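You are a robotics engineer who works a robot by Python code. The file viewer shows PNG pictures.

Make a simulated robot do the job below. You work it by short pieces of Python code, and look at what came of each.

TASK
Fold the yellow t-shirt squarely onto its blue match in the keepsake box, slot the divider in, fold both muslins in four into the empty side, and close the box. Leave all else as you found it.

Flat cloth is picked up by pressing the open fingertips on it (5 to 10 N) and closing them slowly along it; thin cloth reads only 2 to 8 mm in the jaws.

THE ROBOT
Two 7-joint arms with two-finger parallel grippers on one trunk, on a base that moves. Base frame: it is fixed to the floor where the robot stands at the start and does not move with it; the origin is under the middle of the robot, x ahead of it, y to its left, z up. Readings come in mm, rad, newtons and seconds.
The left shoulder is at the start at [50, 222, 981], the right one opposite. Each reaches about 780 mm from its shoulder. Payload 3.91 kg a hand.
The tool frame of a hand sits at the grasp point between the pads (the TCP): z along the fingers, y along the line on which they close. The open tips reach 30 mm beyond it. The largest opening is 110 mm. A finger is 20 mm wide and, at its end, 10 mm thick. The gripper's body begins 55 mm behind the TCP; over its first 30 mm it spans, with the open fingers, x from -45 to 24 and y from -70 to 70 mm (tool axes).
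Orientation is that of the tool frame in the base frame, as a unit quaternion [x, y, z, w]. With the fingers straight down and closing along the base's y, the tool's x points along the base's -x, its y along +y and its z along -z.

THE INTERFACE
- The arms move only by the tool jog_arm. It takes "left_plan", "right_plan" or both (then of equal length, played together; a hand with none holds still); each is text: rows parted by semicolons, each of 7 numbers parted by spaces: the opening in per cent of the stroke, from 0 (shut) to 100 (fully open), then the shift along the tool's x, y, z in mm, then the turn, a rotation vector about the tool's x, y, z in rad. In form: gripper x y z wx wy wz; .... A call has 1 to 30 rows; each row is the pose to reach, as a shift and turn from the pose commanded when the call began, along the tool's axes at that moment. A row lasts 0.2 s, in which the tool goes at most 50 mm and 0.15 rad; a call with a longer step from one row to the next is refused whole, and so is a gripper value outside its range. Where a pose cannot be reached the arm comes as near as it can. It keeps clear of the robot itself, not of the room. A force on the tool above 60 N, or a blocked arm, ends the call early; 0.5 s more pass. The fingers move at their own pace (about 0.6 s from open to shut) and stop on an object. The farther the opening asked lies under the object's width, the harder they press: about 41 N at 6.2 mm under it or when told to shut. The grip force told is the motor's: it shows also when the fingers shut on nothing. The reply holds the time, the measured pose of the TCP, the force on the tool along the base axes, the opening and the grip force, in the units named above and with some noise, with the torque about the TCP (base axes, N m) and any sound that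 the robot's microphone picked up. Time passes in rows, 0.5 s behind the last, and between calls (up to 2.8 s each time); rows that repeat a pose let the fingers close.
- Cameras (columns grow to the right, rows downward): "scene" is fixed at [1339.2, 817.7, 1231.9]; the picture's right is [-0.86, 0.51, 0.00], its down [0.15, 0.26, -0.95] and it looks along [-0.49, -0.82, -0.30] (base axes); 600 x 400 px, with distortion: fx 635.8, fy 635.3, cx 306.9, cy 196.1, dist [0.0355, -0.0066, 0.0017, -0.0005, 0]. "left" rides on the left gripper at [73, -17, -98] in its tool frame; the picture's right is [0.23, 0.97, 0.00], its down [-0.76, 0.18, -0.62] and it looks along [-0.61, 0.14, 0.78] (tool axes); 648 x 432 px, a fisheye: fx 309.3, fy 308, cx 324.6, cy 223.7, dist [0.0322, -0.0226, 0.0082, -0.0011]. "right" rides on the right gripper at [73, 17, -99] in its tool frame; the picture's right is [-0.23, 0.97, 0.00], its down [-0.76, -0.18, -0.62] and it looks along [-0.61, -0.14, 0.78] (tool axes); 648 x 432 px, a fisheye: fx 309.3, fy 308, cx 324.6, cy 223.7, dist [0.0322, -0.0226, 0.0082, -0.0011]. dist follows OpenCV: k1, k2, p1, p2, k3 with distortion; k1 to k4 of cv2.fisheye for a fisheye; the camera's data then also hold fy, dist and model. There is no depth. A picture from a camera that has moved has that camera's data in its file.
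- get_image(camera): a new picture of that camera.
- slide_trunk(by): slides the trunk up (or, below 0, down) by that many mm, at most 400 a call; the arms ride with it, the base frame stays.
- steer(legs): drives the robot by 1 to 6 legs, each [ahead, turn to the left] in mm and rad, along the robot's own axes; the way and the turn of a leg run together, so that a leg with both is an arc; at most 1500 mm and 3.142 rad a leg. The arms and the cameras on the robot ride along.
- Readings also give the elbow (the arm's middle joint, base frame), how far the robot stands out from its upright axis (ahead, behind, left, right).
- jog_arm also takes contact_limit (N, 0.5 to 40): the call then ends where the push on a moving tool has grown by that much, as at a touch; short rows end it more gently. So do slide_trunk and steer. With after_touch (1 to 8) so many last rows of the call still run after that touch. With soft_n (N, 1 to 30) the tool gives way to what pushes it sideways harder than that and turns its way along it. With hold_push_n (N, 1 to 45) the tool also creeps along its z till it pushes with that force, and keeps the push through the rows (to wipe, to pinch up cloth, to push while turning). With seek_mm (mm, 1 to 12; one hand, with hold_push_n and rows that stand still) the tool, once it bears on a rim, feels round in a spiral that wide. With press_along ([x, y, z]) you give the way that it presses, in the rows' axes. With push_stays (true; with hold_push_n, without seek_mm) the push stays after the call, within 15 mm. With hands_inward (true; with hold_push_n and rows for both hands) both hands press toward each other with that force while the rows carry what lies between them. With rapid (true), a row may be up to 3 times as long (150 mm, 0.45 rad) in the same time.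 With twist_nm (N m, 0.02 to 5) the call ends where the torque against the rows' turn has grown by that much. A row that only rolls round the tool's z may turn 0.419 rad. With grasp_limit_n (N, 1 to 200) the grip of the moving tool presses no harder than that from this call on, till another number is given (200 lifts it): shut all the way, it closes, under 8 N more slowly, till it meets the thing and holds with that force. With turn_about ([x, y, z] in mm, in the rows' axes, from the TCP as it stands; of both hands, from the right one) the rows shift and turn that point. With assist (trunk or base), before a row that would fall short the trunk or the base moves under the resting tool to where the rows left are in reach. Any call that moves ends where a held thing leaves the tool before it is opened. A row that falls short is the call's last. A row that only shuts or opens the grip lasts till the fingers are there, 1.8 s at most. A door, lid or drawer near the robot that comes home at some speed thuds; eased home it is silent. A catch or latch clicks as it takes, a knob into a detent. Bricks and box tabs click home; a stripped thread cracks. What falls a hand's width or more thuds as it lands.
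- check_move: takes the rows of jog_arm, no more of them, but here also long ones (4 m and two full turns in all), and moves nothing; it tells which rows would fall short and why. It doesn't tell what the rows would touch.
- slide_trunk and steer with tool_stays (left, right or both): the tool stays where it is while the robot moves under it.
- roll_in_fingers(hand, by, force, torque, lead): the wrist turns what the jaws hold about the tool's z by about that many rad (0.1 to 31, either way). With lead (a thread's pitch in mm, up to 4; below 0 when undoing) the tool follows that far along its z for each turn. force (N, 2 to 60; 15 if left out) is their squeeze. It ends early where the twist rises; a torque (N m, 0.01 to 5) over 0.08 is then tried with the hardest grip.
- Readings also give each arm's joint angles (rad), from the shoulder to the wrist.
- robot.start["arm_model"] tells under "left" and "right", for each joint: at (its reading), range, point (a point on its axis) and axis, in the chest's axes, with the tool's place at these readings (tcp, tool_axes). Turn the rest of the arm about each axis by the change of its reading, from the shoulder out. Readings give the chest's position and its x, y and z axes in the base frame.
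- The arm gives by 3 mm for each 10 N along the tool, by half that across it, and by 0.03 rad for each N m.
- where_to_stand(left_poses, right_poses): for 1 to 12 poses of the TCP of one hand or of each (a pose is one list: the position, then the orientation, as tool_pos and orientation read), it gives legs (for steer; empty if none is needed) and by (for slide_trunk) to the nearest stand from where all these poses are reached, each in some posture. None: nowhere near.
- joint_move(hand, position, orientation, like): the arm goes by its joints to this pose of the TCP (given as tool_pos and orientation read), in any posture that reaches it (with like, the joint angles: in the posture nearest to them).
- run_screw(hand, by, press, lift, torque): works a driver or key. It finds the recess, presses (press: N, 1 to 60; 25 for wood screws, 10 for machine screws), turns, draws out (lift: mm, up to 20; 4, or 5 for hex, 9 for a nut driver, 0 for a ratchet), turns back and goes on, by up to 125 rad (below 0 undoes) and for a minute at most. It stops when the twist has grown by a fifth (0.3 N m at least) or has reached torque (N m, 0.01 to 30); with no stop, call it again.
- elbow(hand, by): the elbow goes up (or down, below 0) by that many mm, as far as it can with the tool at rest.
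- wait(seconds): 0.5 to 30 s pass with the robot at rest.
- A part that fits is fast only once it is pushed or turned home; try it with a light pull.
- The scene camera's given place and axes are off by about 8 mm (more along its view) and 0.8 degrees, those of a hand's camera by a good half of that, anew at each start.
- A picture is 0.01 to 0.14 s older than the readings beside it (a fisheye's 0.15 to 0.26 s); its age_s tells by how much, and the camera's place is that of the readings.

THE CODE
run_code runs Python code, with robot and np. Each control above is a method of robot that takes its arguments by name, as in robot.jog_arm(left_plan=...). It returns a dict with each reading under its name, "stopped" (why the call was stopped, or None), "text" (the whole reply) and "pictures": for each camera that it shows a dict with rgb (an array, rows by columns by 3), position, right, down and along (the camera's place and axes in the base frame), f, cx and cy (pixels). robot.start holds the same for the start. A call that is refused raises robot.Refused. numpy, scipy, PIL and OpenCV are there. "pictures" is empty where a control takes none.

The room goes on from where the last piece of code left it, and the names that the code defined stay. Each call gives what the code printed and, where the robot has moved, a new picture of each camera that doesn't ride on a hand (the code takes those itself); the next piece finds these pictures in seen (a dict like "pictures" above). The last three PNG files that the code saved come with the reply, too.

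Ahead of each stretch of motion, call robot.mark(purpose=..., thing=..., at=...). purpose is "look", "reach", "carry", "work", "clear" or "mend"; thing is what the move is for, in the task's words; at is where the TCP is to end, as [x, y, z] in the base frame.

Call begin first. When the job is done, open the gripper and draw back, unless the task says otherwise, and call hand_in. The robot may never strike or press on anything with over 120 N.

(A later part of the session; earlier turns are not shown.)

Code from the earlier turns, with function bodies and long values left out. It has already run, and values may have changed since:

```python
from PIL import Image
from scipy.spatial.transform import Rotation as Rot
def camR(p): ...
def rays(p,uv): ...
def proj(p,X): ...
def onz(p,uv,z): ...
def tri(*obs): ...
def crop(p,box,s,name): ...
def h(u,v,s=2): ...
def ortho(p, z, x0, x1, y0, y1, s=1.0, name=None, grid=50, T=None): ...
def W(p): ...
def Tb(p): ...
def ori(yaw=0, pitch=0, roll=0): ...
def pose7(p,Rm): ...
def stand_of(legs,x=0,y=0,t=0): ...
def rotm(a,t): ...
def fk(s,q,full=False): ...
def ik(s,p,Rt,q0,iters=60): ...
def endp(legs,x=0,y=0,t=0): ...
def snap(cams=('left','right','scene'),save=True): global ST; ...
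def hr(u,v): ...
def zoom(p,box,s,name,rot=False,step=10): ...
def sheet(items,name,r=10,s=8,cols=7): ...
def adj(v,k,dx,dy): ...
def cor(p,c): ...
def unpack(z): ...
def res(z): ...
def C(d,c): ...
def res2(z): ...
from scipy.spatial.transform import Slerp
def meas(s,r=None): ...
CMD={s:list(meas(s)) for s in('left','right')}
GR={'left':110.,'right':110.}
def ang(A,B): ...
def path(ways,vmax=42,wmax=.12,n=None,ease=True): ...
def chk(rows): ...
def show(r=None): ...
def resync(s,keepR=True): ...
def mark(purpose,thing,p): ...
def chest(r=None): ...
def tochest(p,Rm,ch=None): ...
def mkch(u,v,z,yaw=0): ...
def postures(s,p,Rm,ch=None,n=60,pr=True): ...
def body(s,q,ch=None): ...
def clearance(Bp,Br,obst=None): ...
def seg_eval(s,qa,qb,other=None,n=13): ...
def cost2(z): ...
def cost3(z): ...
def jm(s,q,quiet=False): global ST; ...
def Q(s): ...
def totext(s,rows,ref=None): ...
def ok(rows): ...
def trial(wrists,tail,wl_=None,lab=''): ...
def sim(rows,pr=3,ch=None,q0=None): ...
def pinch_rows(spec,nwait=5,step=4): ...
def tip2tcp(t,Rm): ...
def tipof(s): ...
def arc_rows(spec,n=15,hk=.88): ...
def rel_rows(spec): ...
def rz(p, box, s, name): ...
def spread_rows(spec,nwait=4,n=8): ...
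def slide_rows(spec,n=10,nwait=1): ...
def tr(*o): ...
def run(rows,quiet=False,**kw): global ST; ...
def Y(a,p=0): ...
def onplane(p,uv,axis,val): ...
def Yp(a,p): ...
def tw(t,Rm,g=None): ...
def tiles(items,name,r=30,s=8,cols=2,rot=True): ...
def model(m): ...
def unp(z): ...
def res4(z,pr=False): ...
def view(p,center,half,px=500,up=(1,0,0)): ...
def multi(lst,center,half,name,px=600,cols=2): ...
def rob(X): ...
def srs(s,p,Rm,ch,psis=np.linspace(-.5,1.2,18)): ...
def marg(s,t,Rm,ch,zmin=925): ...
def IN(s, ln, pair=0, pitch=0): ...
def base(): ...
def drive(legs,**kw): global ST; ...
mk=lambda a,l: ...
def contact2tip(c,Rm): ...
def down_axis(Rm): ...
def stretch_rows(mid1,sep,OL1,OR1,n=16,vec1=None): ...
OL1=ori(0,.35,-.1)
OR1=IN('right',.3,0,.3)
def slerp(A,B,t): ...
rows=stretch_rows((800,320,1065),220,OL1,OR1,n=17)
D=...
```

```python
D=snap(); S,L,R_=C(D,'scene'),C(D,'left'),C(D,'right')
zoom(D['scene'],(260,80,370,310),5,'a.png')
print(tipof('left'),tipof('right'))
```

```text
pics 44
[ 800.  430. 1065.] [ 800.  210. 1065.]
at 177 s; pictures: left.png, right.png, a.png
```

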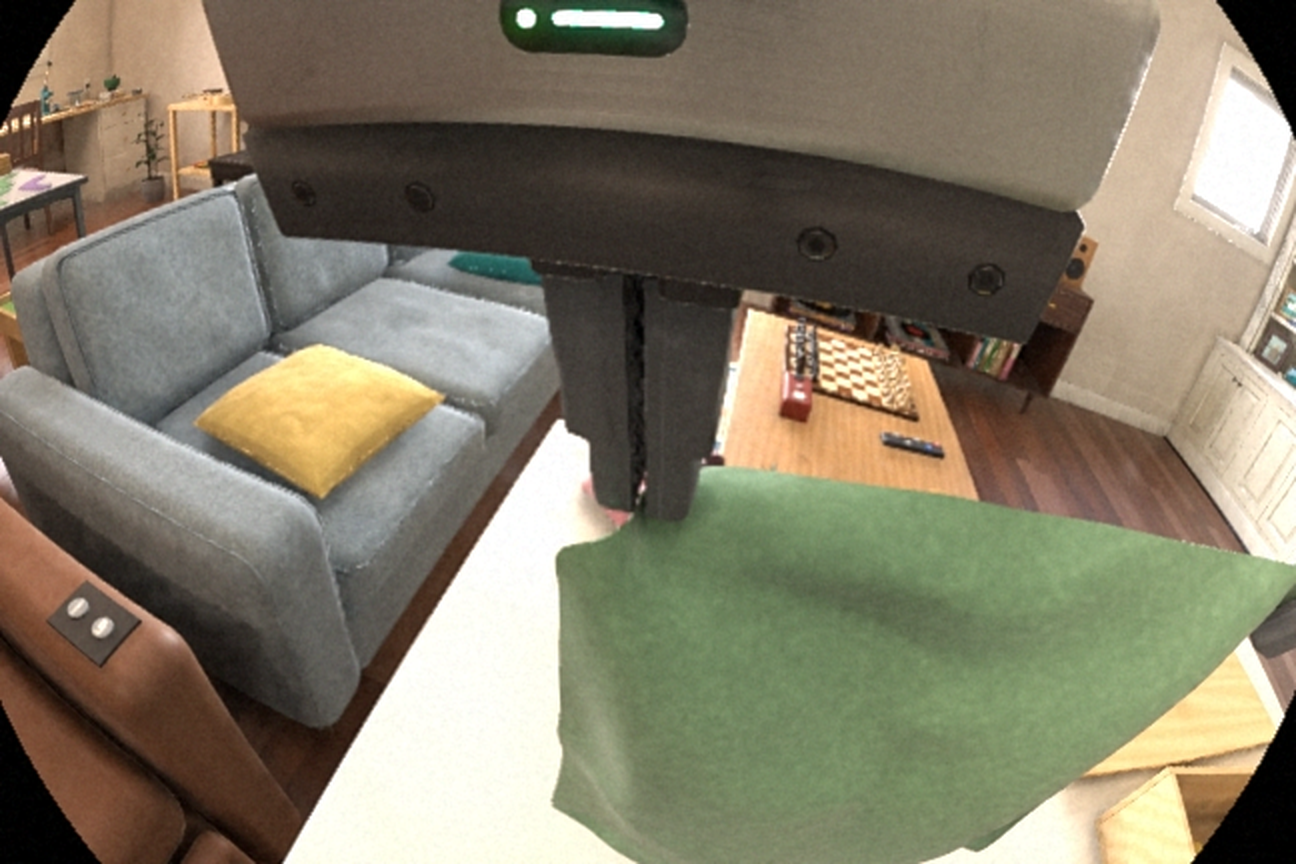

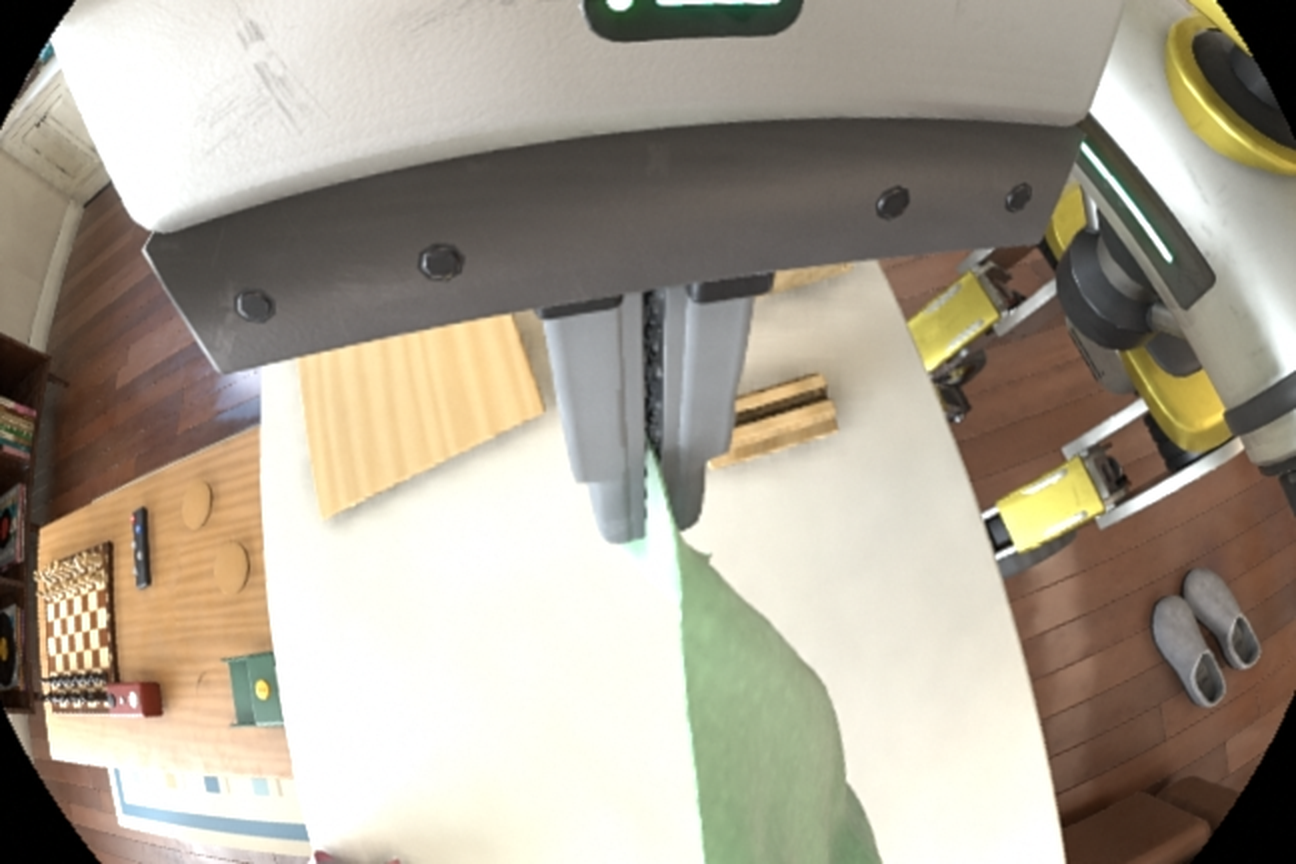

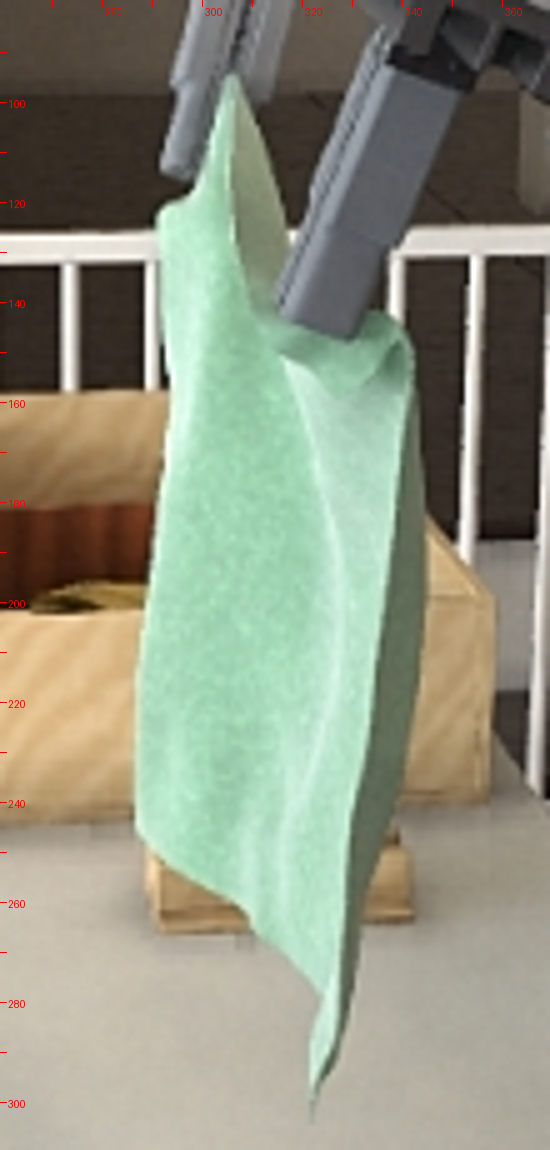

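```python
print('B',tr((S,(321.5,303)),(L,hr(552,803))))
print('C',tr((S,(286.5,245)),(R_,hr(712,555))), tr((S,(286.5,245)),(R_,hr(680,540))), tr((L,hr(975,853)),(R_,hr(712,555))))
print('A',tr((S,(341,148)),(L,hr(558,550))), tr((S,(332,155)),(L,hr(558,550))))
print('edge2 at left', [onplane(L,[hr(700,467)],0,u)[0].round() for u in (805,810,815)])
print(Tb(L['position']).round(),Tb(R_['position']).round())
for v in (180,200,220): X=onplane(S,[(286.5,245)],1,v)[0]; print(X.round(), ((np.array([647,431])-proj(R_,W(X))[0])*2).round(),((np.array([647,431])-proj(L,W(X))[0])*2).round())
```

```text
B (array([798.8, 438.9, 832.9]), [0.6, 0.6])
C (array([814.7, 200.8, 830. ]), [5.2, 5.2]) (array([822.6, 187.8, 826.9]), [4.3, 4.3]) (array([807.1, 204.6, 856.4]), [0.1, 0.1])
A (array([ 776.3,  444.1, 1056.7]), [2.2, 2.2]) (array([ 787.3,  446.1, 1046.9]), [3.7, 3.7])
edge2 at left [array([ 805.,  418., 1067.]), array([ 810.,  418., 1063.]), array([ 815.,  418., 1060.])]
[ 678.  421. 1160.] [ 774.  243. 1209.]
[817. 180. 823.] [692. 526.] [976. 858.]
[820. 200. 831.] [694. 556.] [956. 849.]
[822. 220. 838.] [697. 588.] [935. 839.]
at 177 s; pictures: none, as the robot has not moved
```

```python
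def pairway(pts,vl,vr):
    return {'left':[tw((u,vl,z+2),ori(0,pl,-.1),0) for u,z,pl,pr in pts],'right':[tw((u,vr,z),IN('right',.3,0,pr),0) for u,z,pl,pr in pts]}
rows=path(pairway([(930,1055,.45,.3),(1005,1015,.5,.3),(985,975,.45,.3),(900,905,.35,.2),(780,842,.2,.1)],431,209),vmax=26)
sim(rows,5)
if ok(rows):
    mark('work','green muslin',rows['left'][-1][0]); run(rows)
```

```text
left 0 [ 803.  433. 1093.] [ 2.29  1.04 -1.47  1.72 -1.2   1.86 -2.44] elbow [ 560.  595. 1093.] 0 0.0
left 5 [ 927.  434. 1082.] [ 2.15  0.81 -1.53  1.37 -1.38  1.65 -2.63] elbow [ 622.  559. 1102.] 0 0.0
left 10 [ 970.  434. 1001.] [ 1.99  0.81 -1.58  1.38 -1.46  1.47 -2.65] elbow [ 641.  560. 1071.] 0 0.0
left 15 [872. 434. 923.] [ 1.94  1.09 -1.62  1.85 -1.45  1.47 -2.48] elbow [ 577.  607. 1036.] 0 0.0
left 20 [774. 434. 873.] [ 1.92  1.34 -1.66  2.19 -1.42  1.51 -2.4 ] elbow [ 513.  628. 1009.] 0 0.0
right 0 [ 805.  201. 1092.] [ 2.69  0.2  -1.93  1.56 -0.69  1.22 -0.3 ] elbow [ 661. -128. 1243.] 0 0.0
right 5 [ 932.  200. 1080.] [ 2.44  0.1  -2.01  1.14 -0.76  1.29 -0.58] elbow [ 720.  -92. 1202.] 0 0.0
right 10 [ 975.  200. 1000.] [ 2.29  0.1  -2.09  1.17 -0.84  1.12 -0.61] elbow [ 751.  -89. 1169.] 0 0.0
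right 15 [876. 200. 921.] [ 2.36  0.17 -2.14  1.66 -0.86  0.89 -0.32] elbow [ 739. -112. 1183.] 0 0.0
right 20 [777. 200. 871.] [ 2.45  0.12 -2.15  1.99 -0.89  0.66 -0.04] elbow [ 720.  -99. 1202.] 0 0.0
check 21 rows: every row is in reach
left  pos [773.3 433.7 869.3] err [-0.7 -0.2 -4. ] aerr 0.005 F [-0.2  0.2 -0.1] grip 2.0 6.0N elbow [ 513.  629. 1006.] q [1.866, 1.342, -1.616, 2.192, -1.433, 1.517, -2.393]
right pos [776.4 199.8 869.9] err [-0.8 -0.3 -0.6] aerr 0.006 F [1.  1.  1.2] grip 1.7 40.7N elbow [ 722. -100. 1201.] q [2.44, 0.12, -2.152, 1.993, -0.895, 0.665, -0.038]
stopped: None | chest [444. 109. 981.] | time_s: 181.7 / left joints allow a turn about the tool's z of: [0.524, -5.411] / right joints allow a turn about the tool's z of: [3.491, -3.142]
resync left
at 182 s; pictures: scene
```

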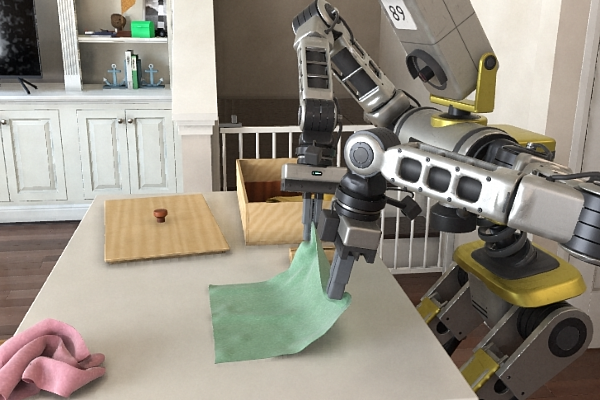

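```python
D=snap(); S,L,R_=C(D,'scene'),C(D,'left'),C(D,'right')
a=ortho(S,762,720,1040,140,500,2,None,50,W); b=ortho(R_,762,720,1040,140,500,2,None,50,W)
o=Image.new('RGB',(a.width*2,a.height)); o.paste(a,(0,0)); o.paste(b,(a.width,0)); o.save('a.png')
print(tipof('left'),tipof('right'))
```

```text
pics 45
[779.27 430.77 840.04] [780. 209. 842.]
at 182 s; pictures: left.png, right.png, a.png
```

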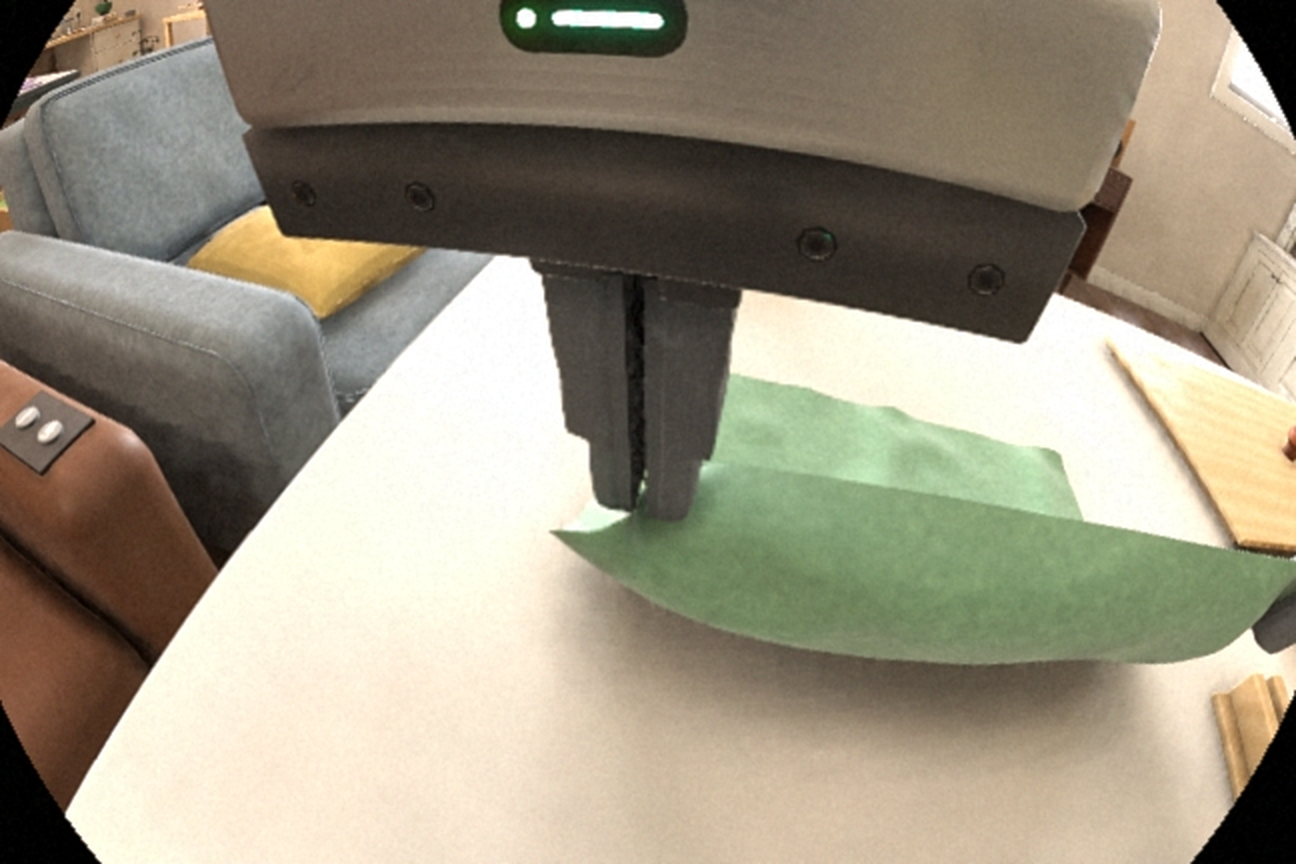

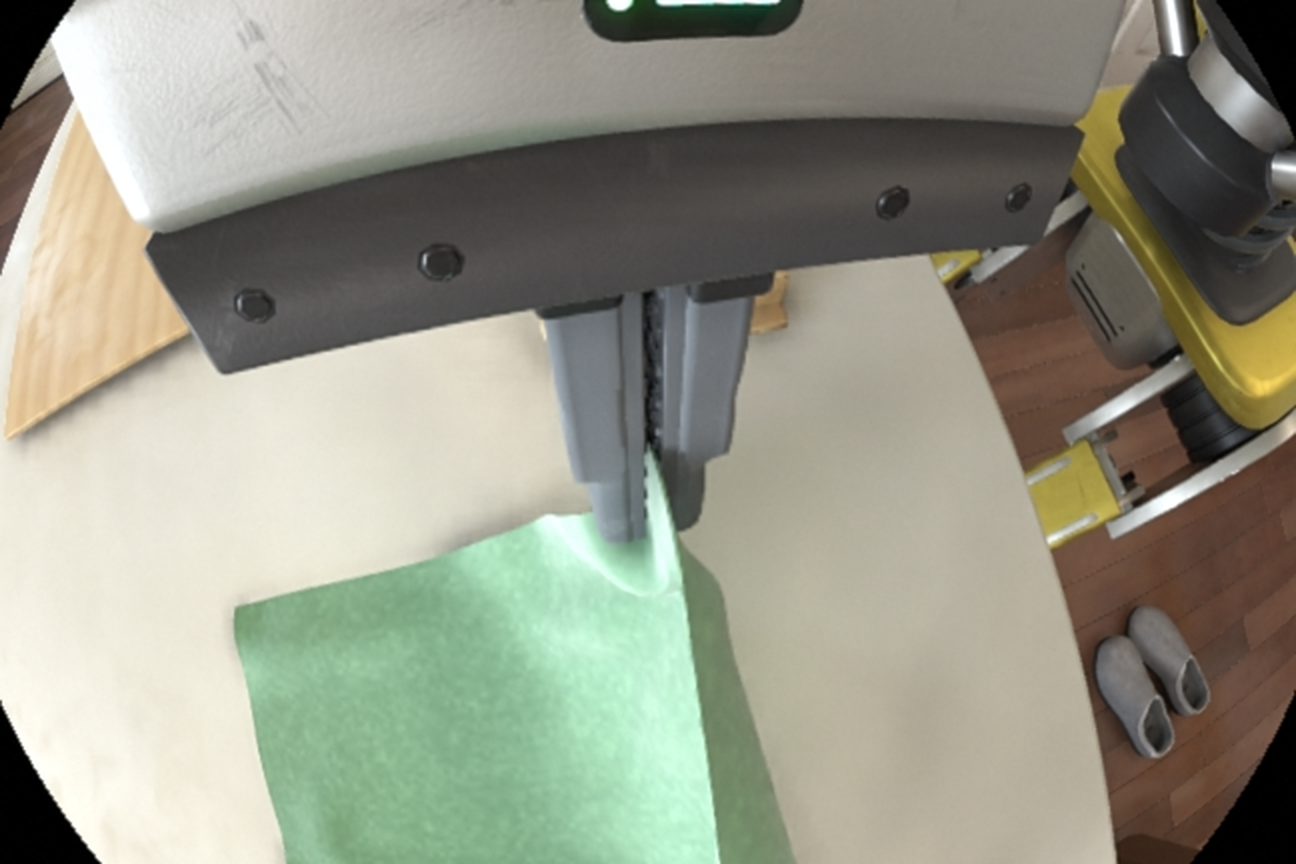

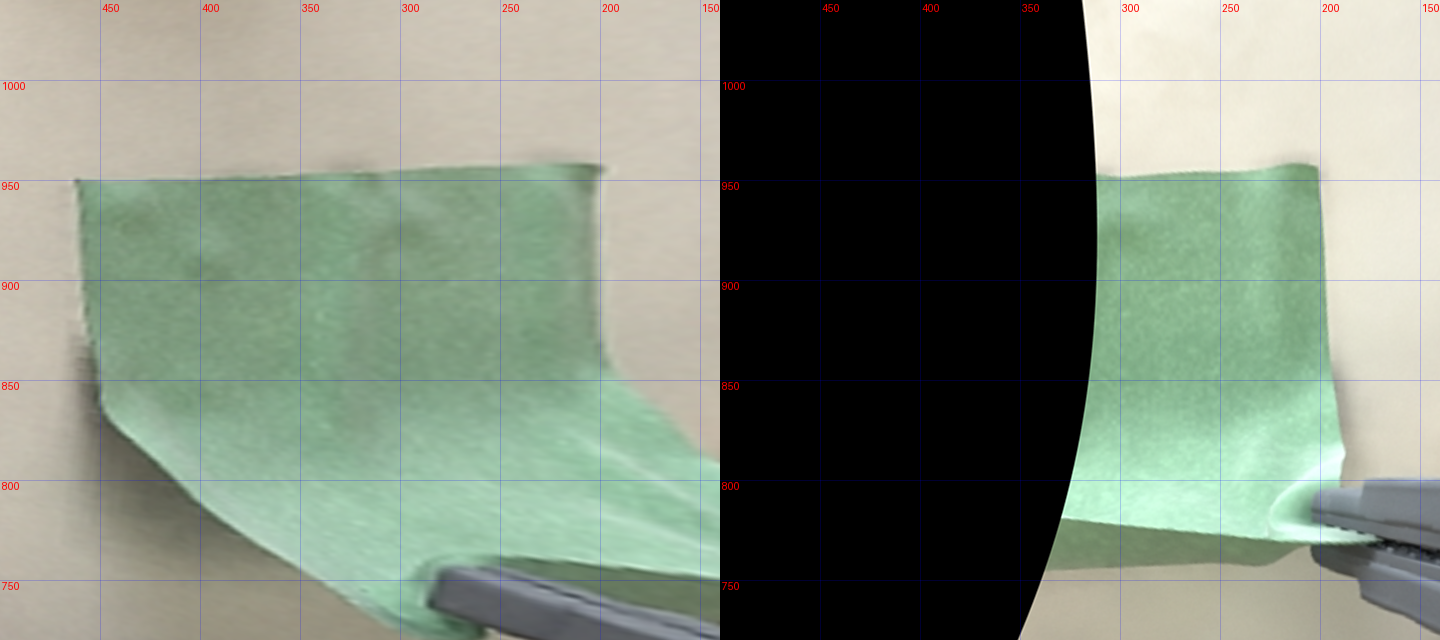

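```python
def pairway2(pts,a0,a1,b0,b1):
    # pts: (u, z, left pitch, right pitch, share of the way) ; a: left (du,v), b: right (du,v)
    Lw=[tw((u+a0[0]+(a1[0]-a0[0])*k,a0[1]+(a1[1]-a0[1])*k,z+3),ori(0,pl,-.1),0) for u,z,pl,pr,k in pts]
    Rw=[tw((u+b0[0]+(b1[0]-b0[0])*k,b0[1]+(b1[1]-b0[1])*k,z),IN('right',.3,0,pr),0) for u,z,pl,pr,k in pts]
    return {'left':Lw,'right':Rw}
rows=path(pairway2([(805,848,.22,.03,.15),(840,849,.28,-.1,.35),(890,829,.4,-.28,.7),(926,790,.52,-.42,1)],(0,431),(-3,434),(0,209),(0,212.5)),vmax=20)
sim(rows,5)
if ok(rows):
    mark('work','green muslin',rows['left'][-1][0]); run(rows)
```

```text
left 0 [782. 434. 874.] [ 1.87  1.32 -1.61  2.16 -1.43  1.52 -2.4 ] elbow [ 519.  627. 1008.] 0 0.0
left 5 [859. 435. 871.] [ 1.82  1.18 -1.63  1.98 -1.56  1.35 -2.44] elbow [ 559.  617. 1012.] 0 0.0
left 10 [908. 437. 819.] [ 1.68  1.14 -1.7   1.93 -1.81  1.07 -2.38] elbow [574. 613. 994.] 0 0.0
right 0 [786. 200. 873.] [ 2.41  0.14 -2.14  1.95 -0.87  0.71 -0.09] elbow [ 729. -104. 1194.] 0 0.0
right 5 [877. 202. 868.] [ 2.07  0.17 -2.06  1.41 -0.67  1.12 -0.49] elbow [ 788. -105. 1113.] 0 0.0
right 10 [938. 204. 816.] [ 1.77  0.01 -2.05  0.83 -0.58  1.43 -0.75] elbow [ 810.  -54. 1031.] 0 0.0
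check 11 rows: every row is in reach
left  pos [908.4 436.3 818. ] err [ 0.3 -0.3 -0.9] aerr 0.005 F [-0.2  1.6  0.3] grip 2.0 6.1N elbow [574. 613. 995.] q [1.689, 1.138, -1.71, 1.922, -1.801, 1.063, -2.382]
right pos [936.5 203.6 814.9] err [-1.1  0.  -1.3] aerr 0.006 F [-0.4  1.2 -0.4] grip 1.7 41.2N elbow [ 811.  -55. 1028.] q [1.759, 0.016, -2.03, 0.836, -0.599, 1.431, -0.735]
stopped: None | chest [444. 109. 981.] | time_s: 184.4 / left joints allow a turn about the tool's z of: [0.524, -5.411] / right joints allow a turn about the tool's z of: [3.84, -2.443]
at 184 s; pictures: scene
```

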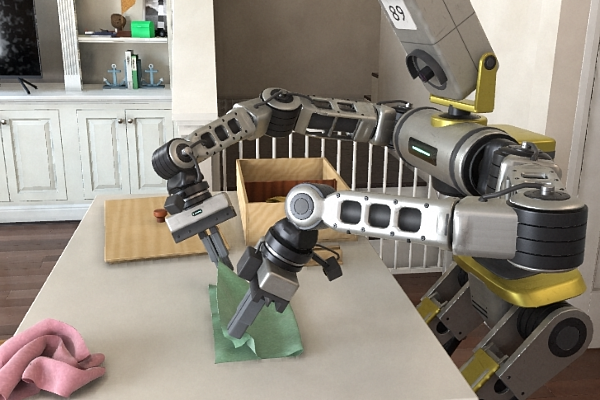

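```python
D=snap(); S,L,R_=C(D,'scene'),C(D,'left'),C(D,'right')
a=ortho(S,762,780,1020,140,500,2,None,50,W); b=ortho(R_,762,780,1020,140,500,2,None,50,W)
o=Image.new('RGB',(a.width*2,a.height+640)); o.paste(a,(0,0)); o.paste(b,(a.width,0)); 
o.paste(Image.fromarray(D['scene']['rgb']).crop((180,240,340,380)).resize((720,630),Image.BICUBIC),(0,a.height)); o.save('a.png')
print(tipof('left'),tipof('right'))
```

```text
pics 46
[923. 434. 793.] [926.  212.5 790. ]
at 184 s; pictures: left.png, right.png, a.png
```

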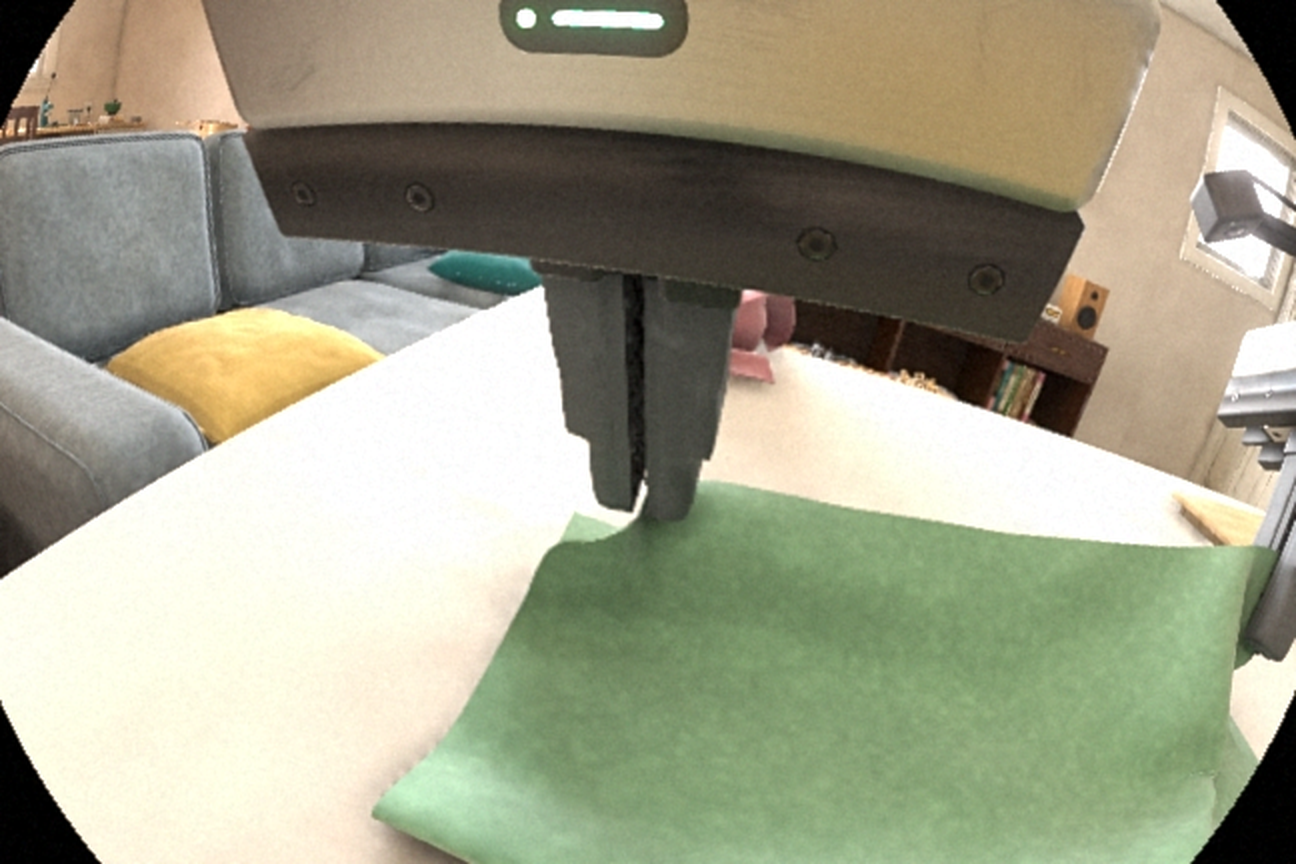

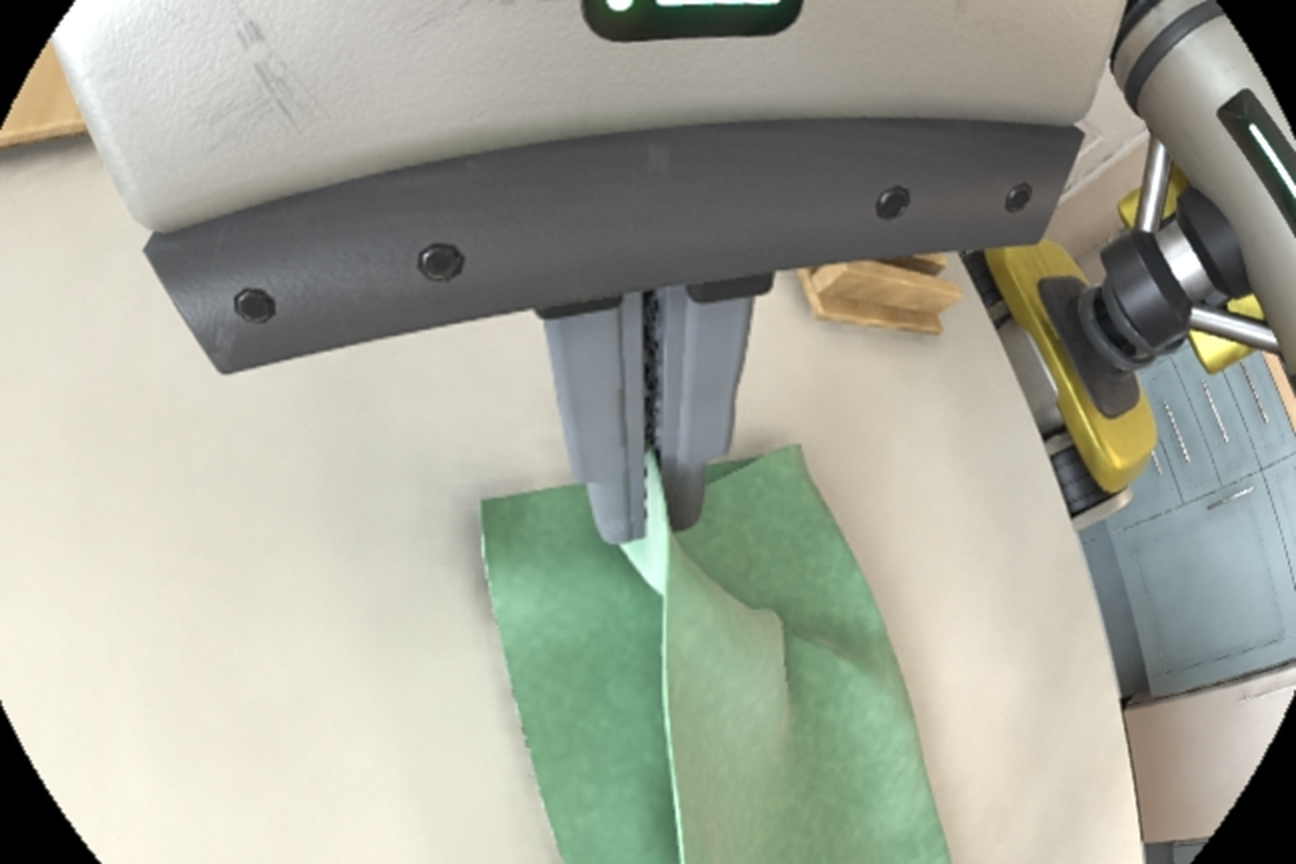

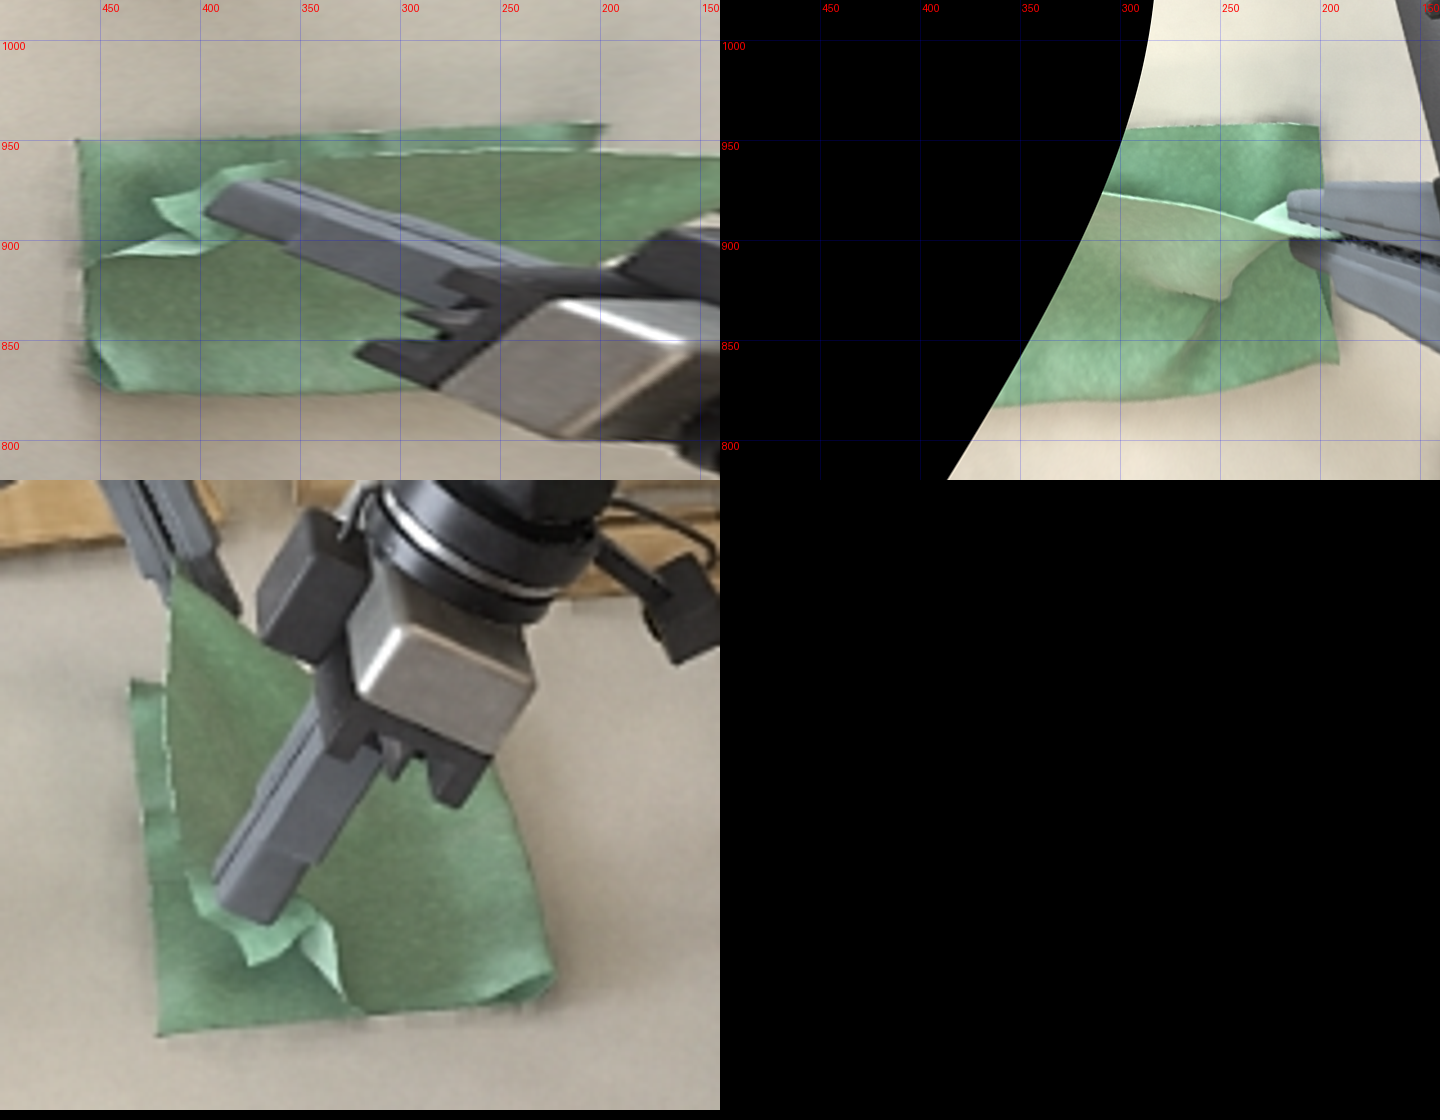

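```python
ch=chest()
for z in (765,830,920):
    print(z,'L',[round(float(marg('left',(933,330,z),IN('left',ln,-np.pi/2),ch)),2) for ln in (.3,.36,.42,.47)],'R',[round(float(marg('right',(846,326,z),IN('right',ln,-np.pi/2),ch)),2) for ln in (.47,.52,.58,.64)])
OLd=ori(0,.55,-.1); ORd=IN('right',.3,0,-.55)
r1=path({'left':[tw((935,434,773),OLd,0)],'right':[tw((940,213,779),ORd,0)]},vmax=10,wmax=.06)
print(len(r1['left']))
PL=IN('left',.4,-np.pi/2+.03); PR=IN('right',.56,-np.pi/2+.03)
sv={s:list(CMD[s]) for s in CMD}; gv=dict(GR)
for s in CMD: CMD[s]=[r1[s][-1][0],r1[s][-1][1]]
r2=rel_rows({'left':[((0,0,0),14),((0,0,1),16),((0,0,8),16)],'right':[((0,0,0),14),((3,-1,3),14),((12,-3,12),14)]})
for s in CMD: CMD[s]=[r2[s][-1][0],r2[s][-1][1]]; GR[s]=r2[s][-1][2]
r3=path({'left':[tw((938,432,815),slerp(OLd,PL,.12),20),tw((945,400,850),slerp(OLd,PL,.7),40),tw((936,332,835),PL,54)],
         'right':[tw((958,208,825),slerp(ORd,PR,.1),20),tw((870,240,855),slerp(ORd,PR,.7),40),tw((842,326,835),PR,54)]},vmax=36,wmax=.13)
for s in CMD: CMD[s]=sv[s]; GR[s]=gv[s]
rows={s:r1[s]+r2[s]+r3[s] for s in CMD}
sim(rows,5); ok(rows)
cam=lambda s,a:a[0]+a[1]@np.array([73,-17 if s=='left' else 17,-98])
print([round(float(np.linalg.norm(cam('left',a)-cam('right',b)))) for a,b in zip(rows['left'],rows['right'])])
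```

```text
765 L [0.34, 0.29, 0.22, 0.17] R [0.08, 0.08, 0.07, 0.07]
830 L [0.3, 0.24, 0.17, 0.11] R [0.08, 0.08, 0.07, 0.07]
920 L [0.17, 0.1, 0.01, -0.09] R [0.08, 0.08, 0.07, 0.07]
4
left 0 [910. 437. 815.] [ 1.68  1.14 -1.71  1.92 -1.82  1.05 -2.38] elbow [575. 613. 994.] 0 0.0
left 5 [919. 437. 799.] [ 1.65  1.12 -1.73  1.9  -1.87  0.99 -2.36] elbow [580. 611. 989.] 0 0.0
left 10 [933. 429. 859.] [ 1.79  0.93 -1.68  1.63 -1.54  1.35 -2.52] elbow [ 627.  583. 1021.] 0 0.0
left 15 [948. 409. 879.] [ 1.81  0.64 -1.69  1.22 -1.34  1.67 -2.65] elbow [ 688.  525. 1039.] 0 0.0
left 20 [948. 341. 865.] [ 1.74  0.28 -1.72  0.8  -1.22  1.95 -2.69] elbow [ 743.  434. 1028.] 0 0.0
left 21 [948. 332. 863.] [ 1.73  0.24 -1.73  0.76 -1.21  1.97 -2.69] elbow [ 747.  424. 1025.] 0 0.0
right 0 [941. 204. 814.] [ 1.74 -0.01 -2.03  0.76 -0.59  1.48 -0.76] elbow [ 811.  -47. 1021.] 0 0.0
right 5 [958. 203. 806.] [ 1.57 -0.26 -2.03  0.14 -0.57  1.81 -0.93] elbow [790.  22. 971.] 2 0.0
right 10 [956. 200. 865.] [ 1.69 -0.3  -2.07  0.06 -0.56  1.74 -0.59] elbow [ 784.   33. 1005.] 39 0.08
right 15 [876. 223. 882.] [ 1.77 -0.37 -1.4   0.06 -1.38  1.66 -0.02] elbow [ 767.   52. 1038.] 132 0.27
right 20 [829. 314. 864.] [ 1.77 -0.37 -1.51  0.06 -1.41  1.55  0.46] elbow [ 768.   53. 1035.] 227 0.47
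right 21 [826. 326. 860.] [ 1.76 -0.37 -1.52  0.06 -1.41  1.53  0.49] elbow [ 768.   53. 1033.] 236 0.49
check 22 rows: right hand would fall short: row 7 (row 7: the arm is stretched; short by 14.0 mm and 0.0 rad; another posture of the arm reaches the last pose; with assist the robot looks for a place from which the rows are in reach)
[279, 284, 289, 291, 291, 294, 302, 303, 300, 292, 278, 261, 242, 222, 203, 186, 171, 152, 122, 91, 78, 83]
at 184 s; pictures: scene
```

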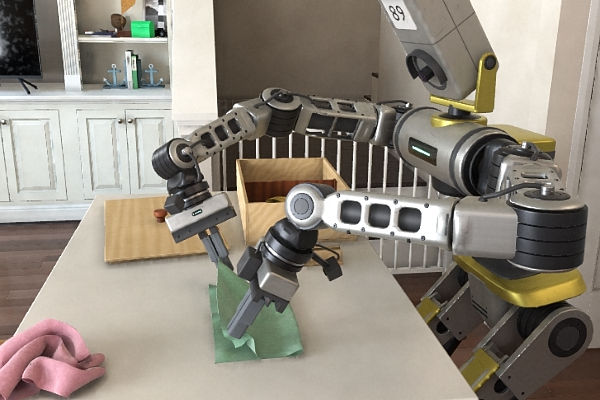

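```python
OLd=ori(0,.55,-.1); ORd=IN('right',.36,0,-.42)
def chain(*fs):
    sv={s:list(CMD[s]) for s in CMD}; gv=dict(GR); out={}
    try:
        for f in fs:
            r=f(); n=len(next(iter(r.values())))
            for s in CMD:
                if s in r:
                    out.setdefault(s,[]); out[s]+=r[s]; CMD[s]=[np.array(r[s][-1][0]),r[s][-1][1]]; GR[s]=r[s][-1][2]
                else:
                    out.setdefault(s,[]); out[s]+=[(CMD[s][0],CMD[s][1],GR[s])]*n
    finally:
        for s in CMD: CMD[s]=sv[s]; GR[s]=gv[s]
    return out
PL=IN('left',.4,-np.pi/2+.03); PR=IN('right',.58,-np.pi/2+.03)
f1=lambda:path({'left':[tw((935,434,773),OLd,0)],'right':[tw((941,213,778),ORd,0)]},vmax=10,wmax=.06)
f2=lambda:rel_rows({'left':[((0,0,0),14),((0,0,1),16),((0,0,8),16)],'right':[((0,0,0),14),((0,-5,2),14),((0,-18,8),14)]})
f3=lambda:path({'left':[tw((938,432,815),slerp(OLd,PL,.12),20),tw((945,400,850),slerp(OLd,PL,.7),40),tw((938,332,835),PL,54)],
         'right':[tw((925,180,815),slerp(ORd,PR,.15),20),tw((850,215,850),slerp(ORd,PR,.75),40),tw((840,326,835),PR,54)]},vmax=36,wmax=.13)
rows=chain(f1,f2,f3)
sim(rows,4); ok(rows)
print([round(float(np.linalg.norm(cam('left',a)-cam('right',b)))) for a,b in zip(rows['left'],rows['right'])])
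for a in srs('right',tip2tcp((846,326,765),PR),PR,chest()): print(a[0].round(2),a[1].round(),a[2].min().round(2))
```

```text
left 0 [910. 437. 815.] [ 1.68  1.14 -1.71  1.92 -1.82  1.05 -2.38] elbow [575. 613. 994.] 0 0.0
left 4 [919. 437. 798.] [ 1.64  1.12 -1.73  1.9  -1.87  0.99 -2.36] elbow [580. 611. 989.] 0 0.0
left 8 [924. 435. 837.] [ 1.73  1.06 -1.69  1.82 -1.71  1.15 -2.44] elbow [ 594.  603. 1005.] 0 0.0
left 12 [938. 425. 867.] [ 1.8   0.84 -1.68  1.52 -1.47  1.45 -2.57] elbow [ 645.  569. 1028.] 0 0.0
left 16 [948. 405. 880.] [ 1.81  0.6  -1.69  1.17 -1.32  1.72 -2.66] elbow [ 696.  516. 1040.] 0 0.0
left 20 [950. 340. 865.] [ 1.74  0.27 -1.73  0.78 -1.22  1.95 -2.7 ] elbow [ 745.  431. 1027.] 0 0.0
left 21 [950. 332. 863.] [ 1.73  0.23 -1.73  0.74 -1.21  1.97 -2.7 ] elbow [ 748.  420. 1024.] 0 0.0
right 0 [940. 203. 814.] [ 1.75  0.01 -2.03  0.82 -0.6   1.43 -0.75] elbow [ 811.  -55. 1026.] 0 0.0
right 4 [952. 202. 804.] [ 1.71  0.01 -2.02  0.76 -0.59  1.42 -0.8 ] elbow [ 813.  -55. 1014.] 0 0.0
right 8 [937. 169. 837.] [ 1.89  0.24 -2.06  1.19 -0.62  1.19 -0.53] elbow [ 807. -123. 1064.] 0 0.0
right 12 [887. 176. 864.] [ 2.26  0.26 -2.26  1.72 -0.74  0.7   0.19] elbow [ 759. -136. 1158.] 0 0.0
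right 16 [842. 203. 877.] [ 2.69 -0.16 -2.43  1.92 -0.7   0.39  0.94] elbow [ 654.  -28. 1236.] 0 0.0
right 20 [824. 312. 862.] [ 2.26 -0.37 -2.01  1.48 -1.39  1.14  1.84] elbow [ 717.   45. 1148.] 0 0.0
right 21 [824. 326. 860.] [ 2.08 -0.37 -1.87  1.4  -1.57  1.34  1.86] elbow [ 742.   49. 1108.] 0 0.0
check 22 rows: every row is in reach
[278, 282, 286, 288, 288, 291, 300, 300, 298, 290, 279, 266, 253, 239, 226, 213, 200, 182, 143, 106, 88, 90]
[ 1.19 -0.34 -1.35  1.39 -2.61  1.87  1.55] [760.  44. 882.] 0.06
[ 1.25 -0.33 -1.4   1.39 -2.52  1.84  1.61] [767.  41. 898.] 0.07
[ 1.32 -0.32 -1.46  1.39 -2.43  1.8   1.66] [773.  40. 914.] 0.08
[ 1.38 -0.32 -1.52  1.39 -2.34  1.75  1.71] [777.  39. 931.] 0.08
[ 1.45 -0.32 -1.57  1.39 -2.26  1.71  1.75] [780.  39. 948.] 0.09
[ 1.52 -0.32 -1.63  1.39 -2.18  1.65  1.79] [781.  39. 965.] 0.08
[ 1.58 -0.32 -1.69  1.39 -2.1   1.6   1.83] [781.  41. 982.] 0.08
[ 1.65 -0.33 -1.74  1.39 -2.03  1.54  1.86] [779.  43. 999.] 0.07
[ 1.71 -0.34 -1.8   1.39 -1.95  1.48  1.89] [ 775.   46. 1015.] 0.06
[ 1.78 -0.36 -1.86  1.39 -1.88  1.42  1.91] [ 771.   49. 1031.] 0.04
[ 1.84 -0.38 -1.91  1.39 -1.8   1.36  1.93] [ 764.   54. 1047.] 0.02
[ 1.91 -0.4  -1.96  1.39 -1.73  1.3   1.94] [ 757.   58. 1062.] -0.0
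[ 1.97 -0.43 -2.02  1.39 -1.66  1.23  1.95] [ 748.   64. 1075.] -0.03
[ 2.03 -0.46 -2.07  1.39 -1.58  1.17  1.95] [ 737.   69. 1088.] -0.06
[ 2.09 -0.49 -2.12  1.39 -1.51  1.1   1.95] [ 726.   76. 1099.] -0.09
[ 2.15 -0.52 -2.16  1.39 -1.43  1.04  1.94] [ 714.   82. 1109.] -0.12
[ 2.21 -0.56 -2.21  1.39 -1.34  0.97  1.93] [ 701.   89. 1118.] -0.16
[ 2.27 -0.6  -2.26  1.39 -1.25  0.91  1.91] [ 687.   97. 1125.] -0.2
at 184 s; pictures: scene
```

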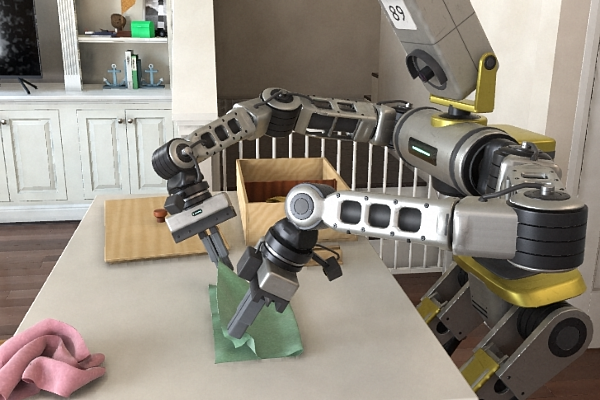

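```python
r1=chain(f1)
mark('work','green muslin',r1['left'][-1][0])
f3=lambda:path({'left':[tw((938,432,815),slerp(OLd,PL,.12),20),tw((943,395,855),slerp(OLd,PL,.75),44)],
         'right':[tw((925,180,815),slerp(ORd,PR,.15),20),tw((852,225,855),slerp(ORd,PR,.75),44)]},vmax=36,wmax=.13)
rows=chain(f1,f2,f3)
if ok(rows):
    run(r1,quiet=True)
    rows=chain(f2,f3); mark('clear','green muslin',rows['left'][-1][0]); run(rows)
```

```text
check 18 rows: every row is in reach
left  pos [948.6 395.7 884.6] err [ 0.8 -0.2  0. ] aerr 0.006 F [0.4 0.9 0.4] grip 42.9 0.0N elbow [ 709.  496. 1043.] q [1.813, 0.517, -1.71, 1.051, -1.283, 1.799, -2.691]
right pos [840.  217.6 881.6] err [-0.4 -0.4 -0.1] aerr 0.007 F [0.1 0.7 1.3] grip 42.9 0.1N elbow [ 646.  -13. 1235.] q [2.704, -0.213, -2.405, 1.874, -0.695, 0.438, 1.023]
stopped: None | chest [444. 108. 981.] | time_s: 189.2 / left joints allow a turn about the tool's z of: [0.175, -5.934] / right joints allow a turn about the tool's z of: [1.047, -4.363]
at 189 s; pictures: scene
```

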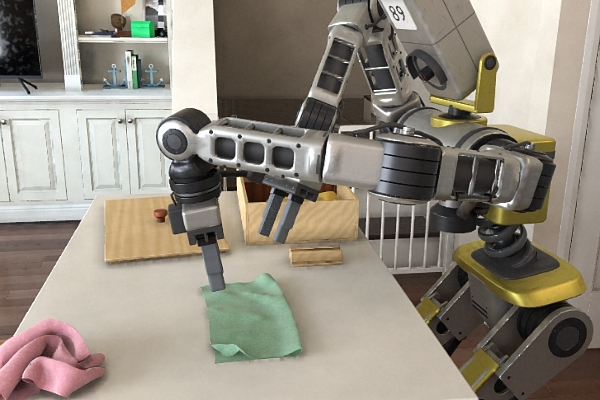

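```python
def look3(u0,u1,v0,v1,z=765,sc=2,box=(180,240,340,380)):
    global D,S,L,R_
    D=snap(); S,L,R_=C(D,'scene'),C(D,'left'),C(D,'right')
    ims=[ortho(c,z,u0,u1,v0,v1,sc,None,50,W) for c in (S,L,R_)]; w,h=ims[0].size
    o=Image.new('RGB',(2*w,2*h))
    for j,im in enumerate(ims): o.paste(im,((j%2)*w,(j//2)*h))
    k=min(w/(box[2]-box[0]),h/(box[3]-box[1]))
    o.paste(Image.fromarray(D['scene']['rgb']).crop(box).resize((int((box[2]-box[0])*k),int((box[3]-box[1])*k)),Image.BICUBIC),(w,h)); o.save('a.png')
look3(770,1020,150,500)
```

```text
pics 47
at 189 s; pictures: left.png, right.png, a.png
```

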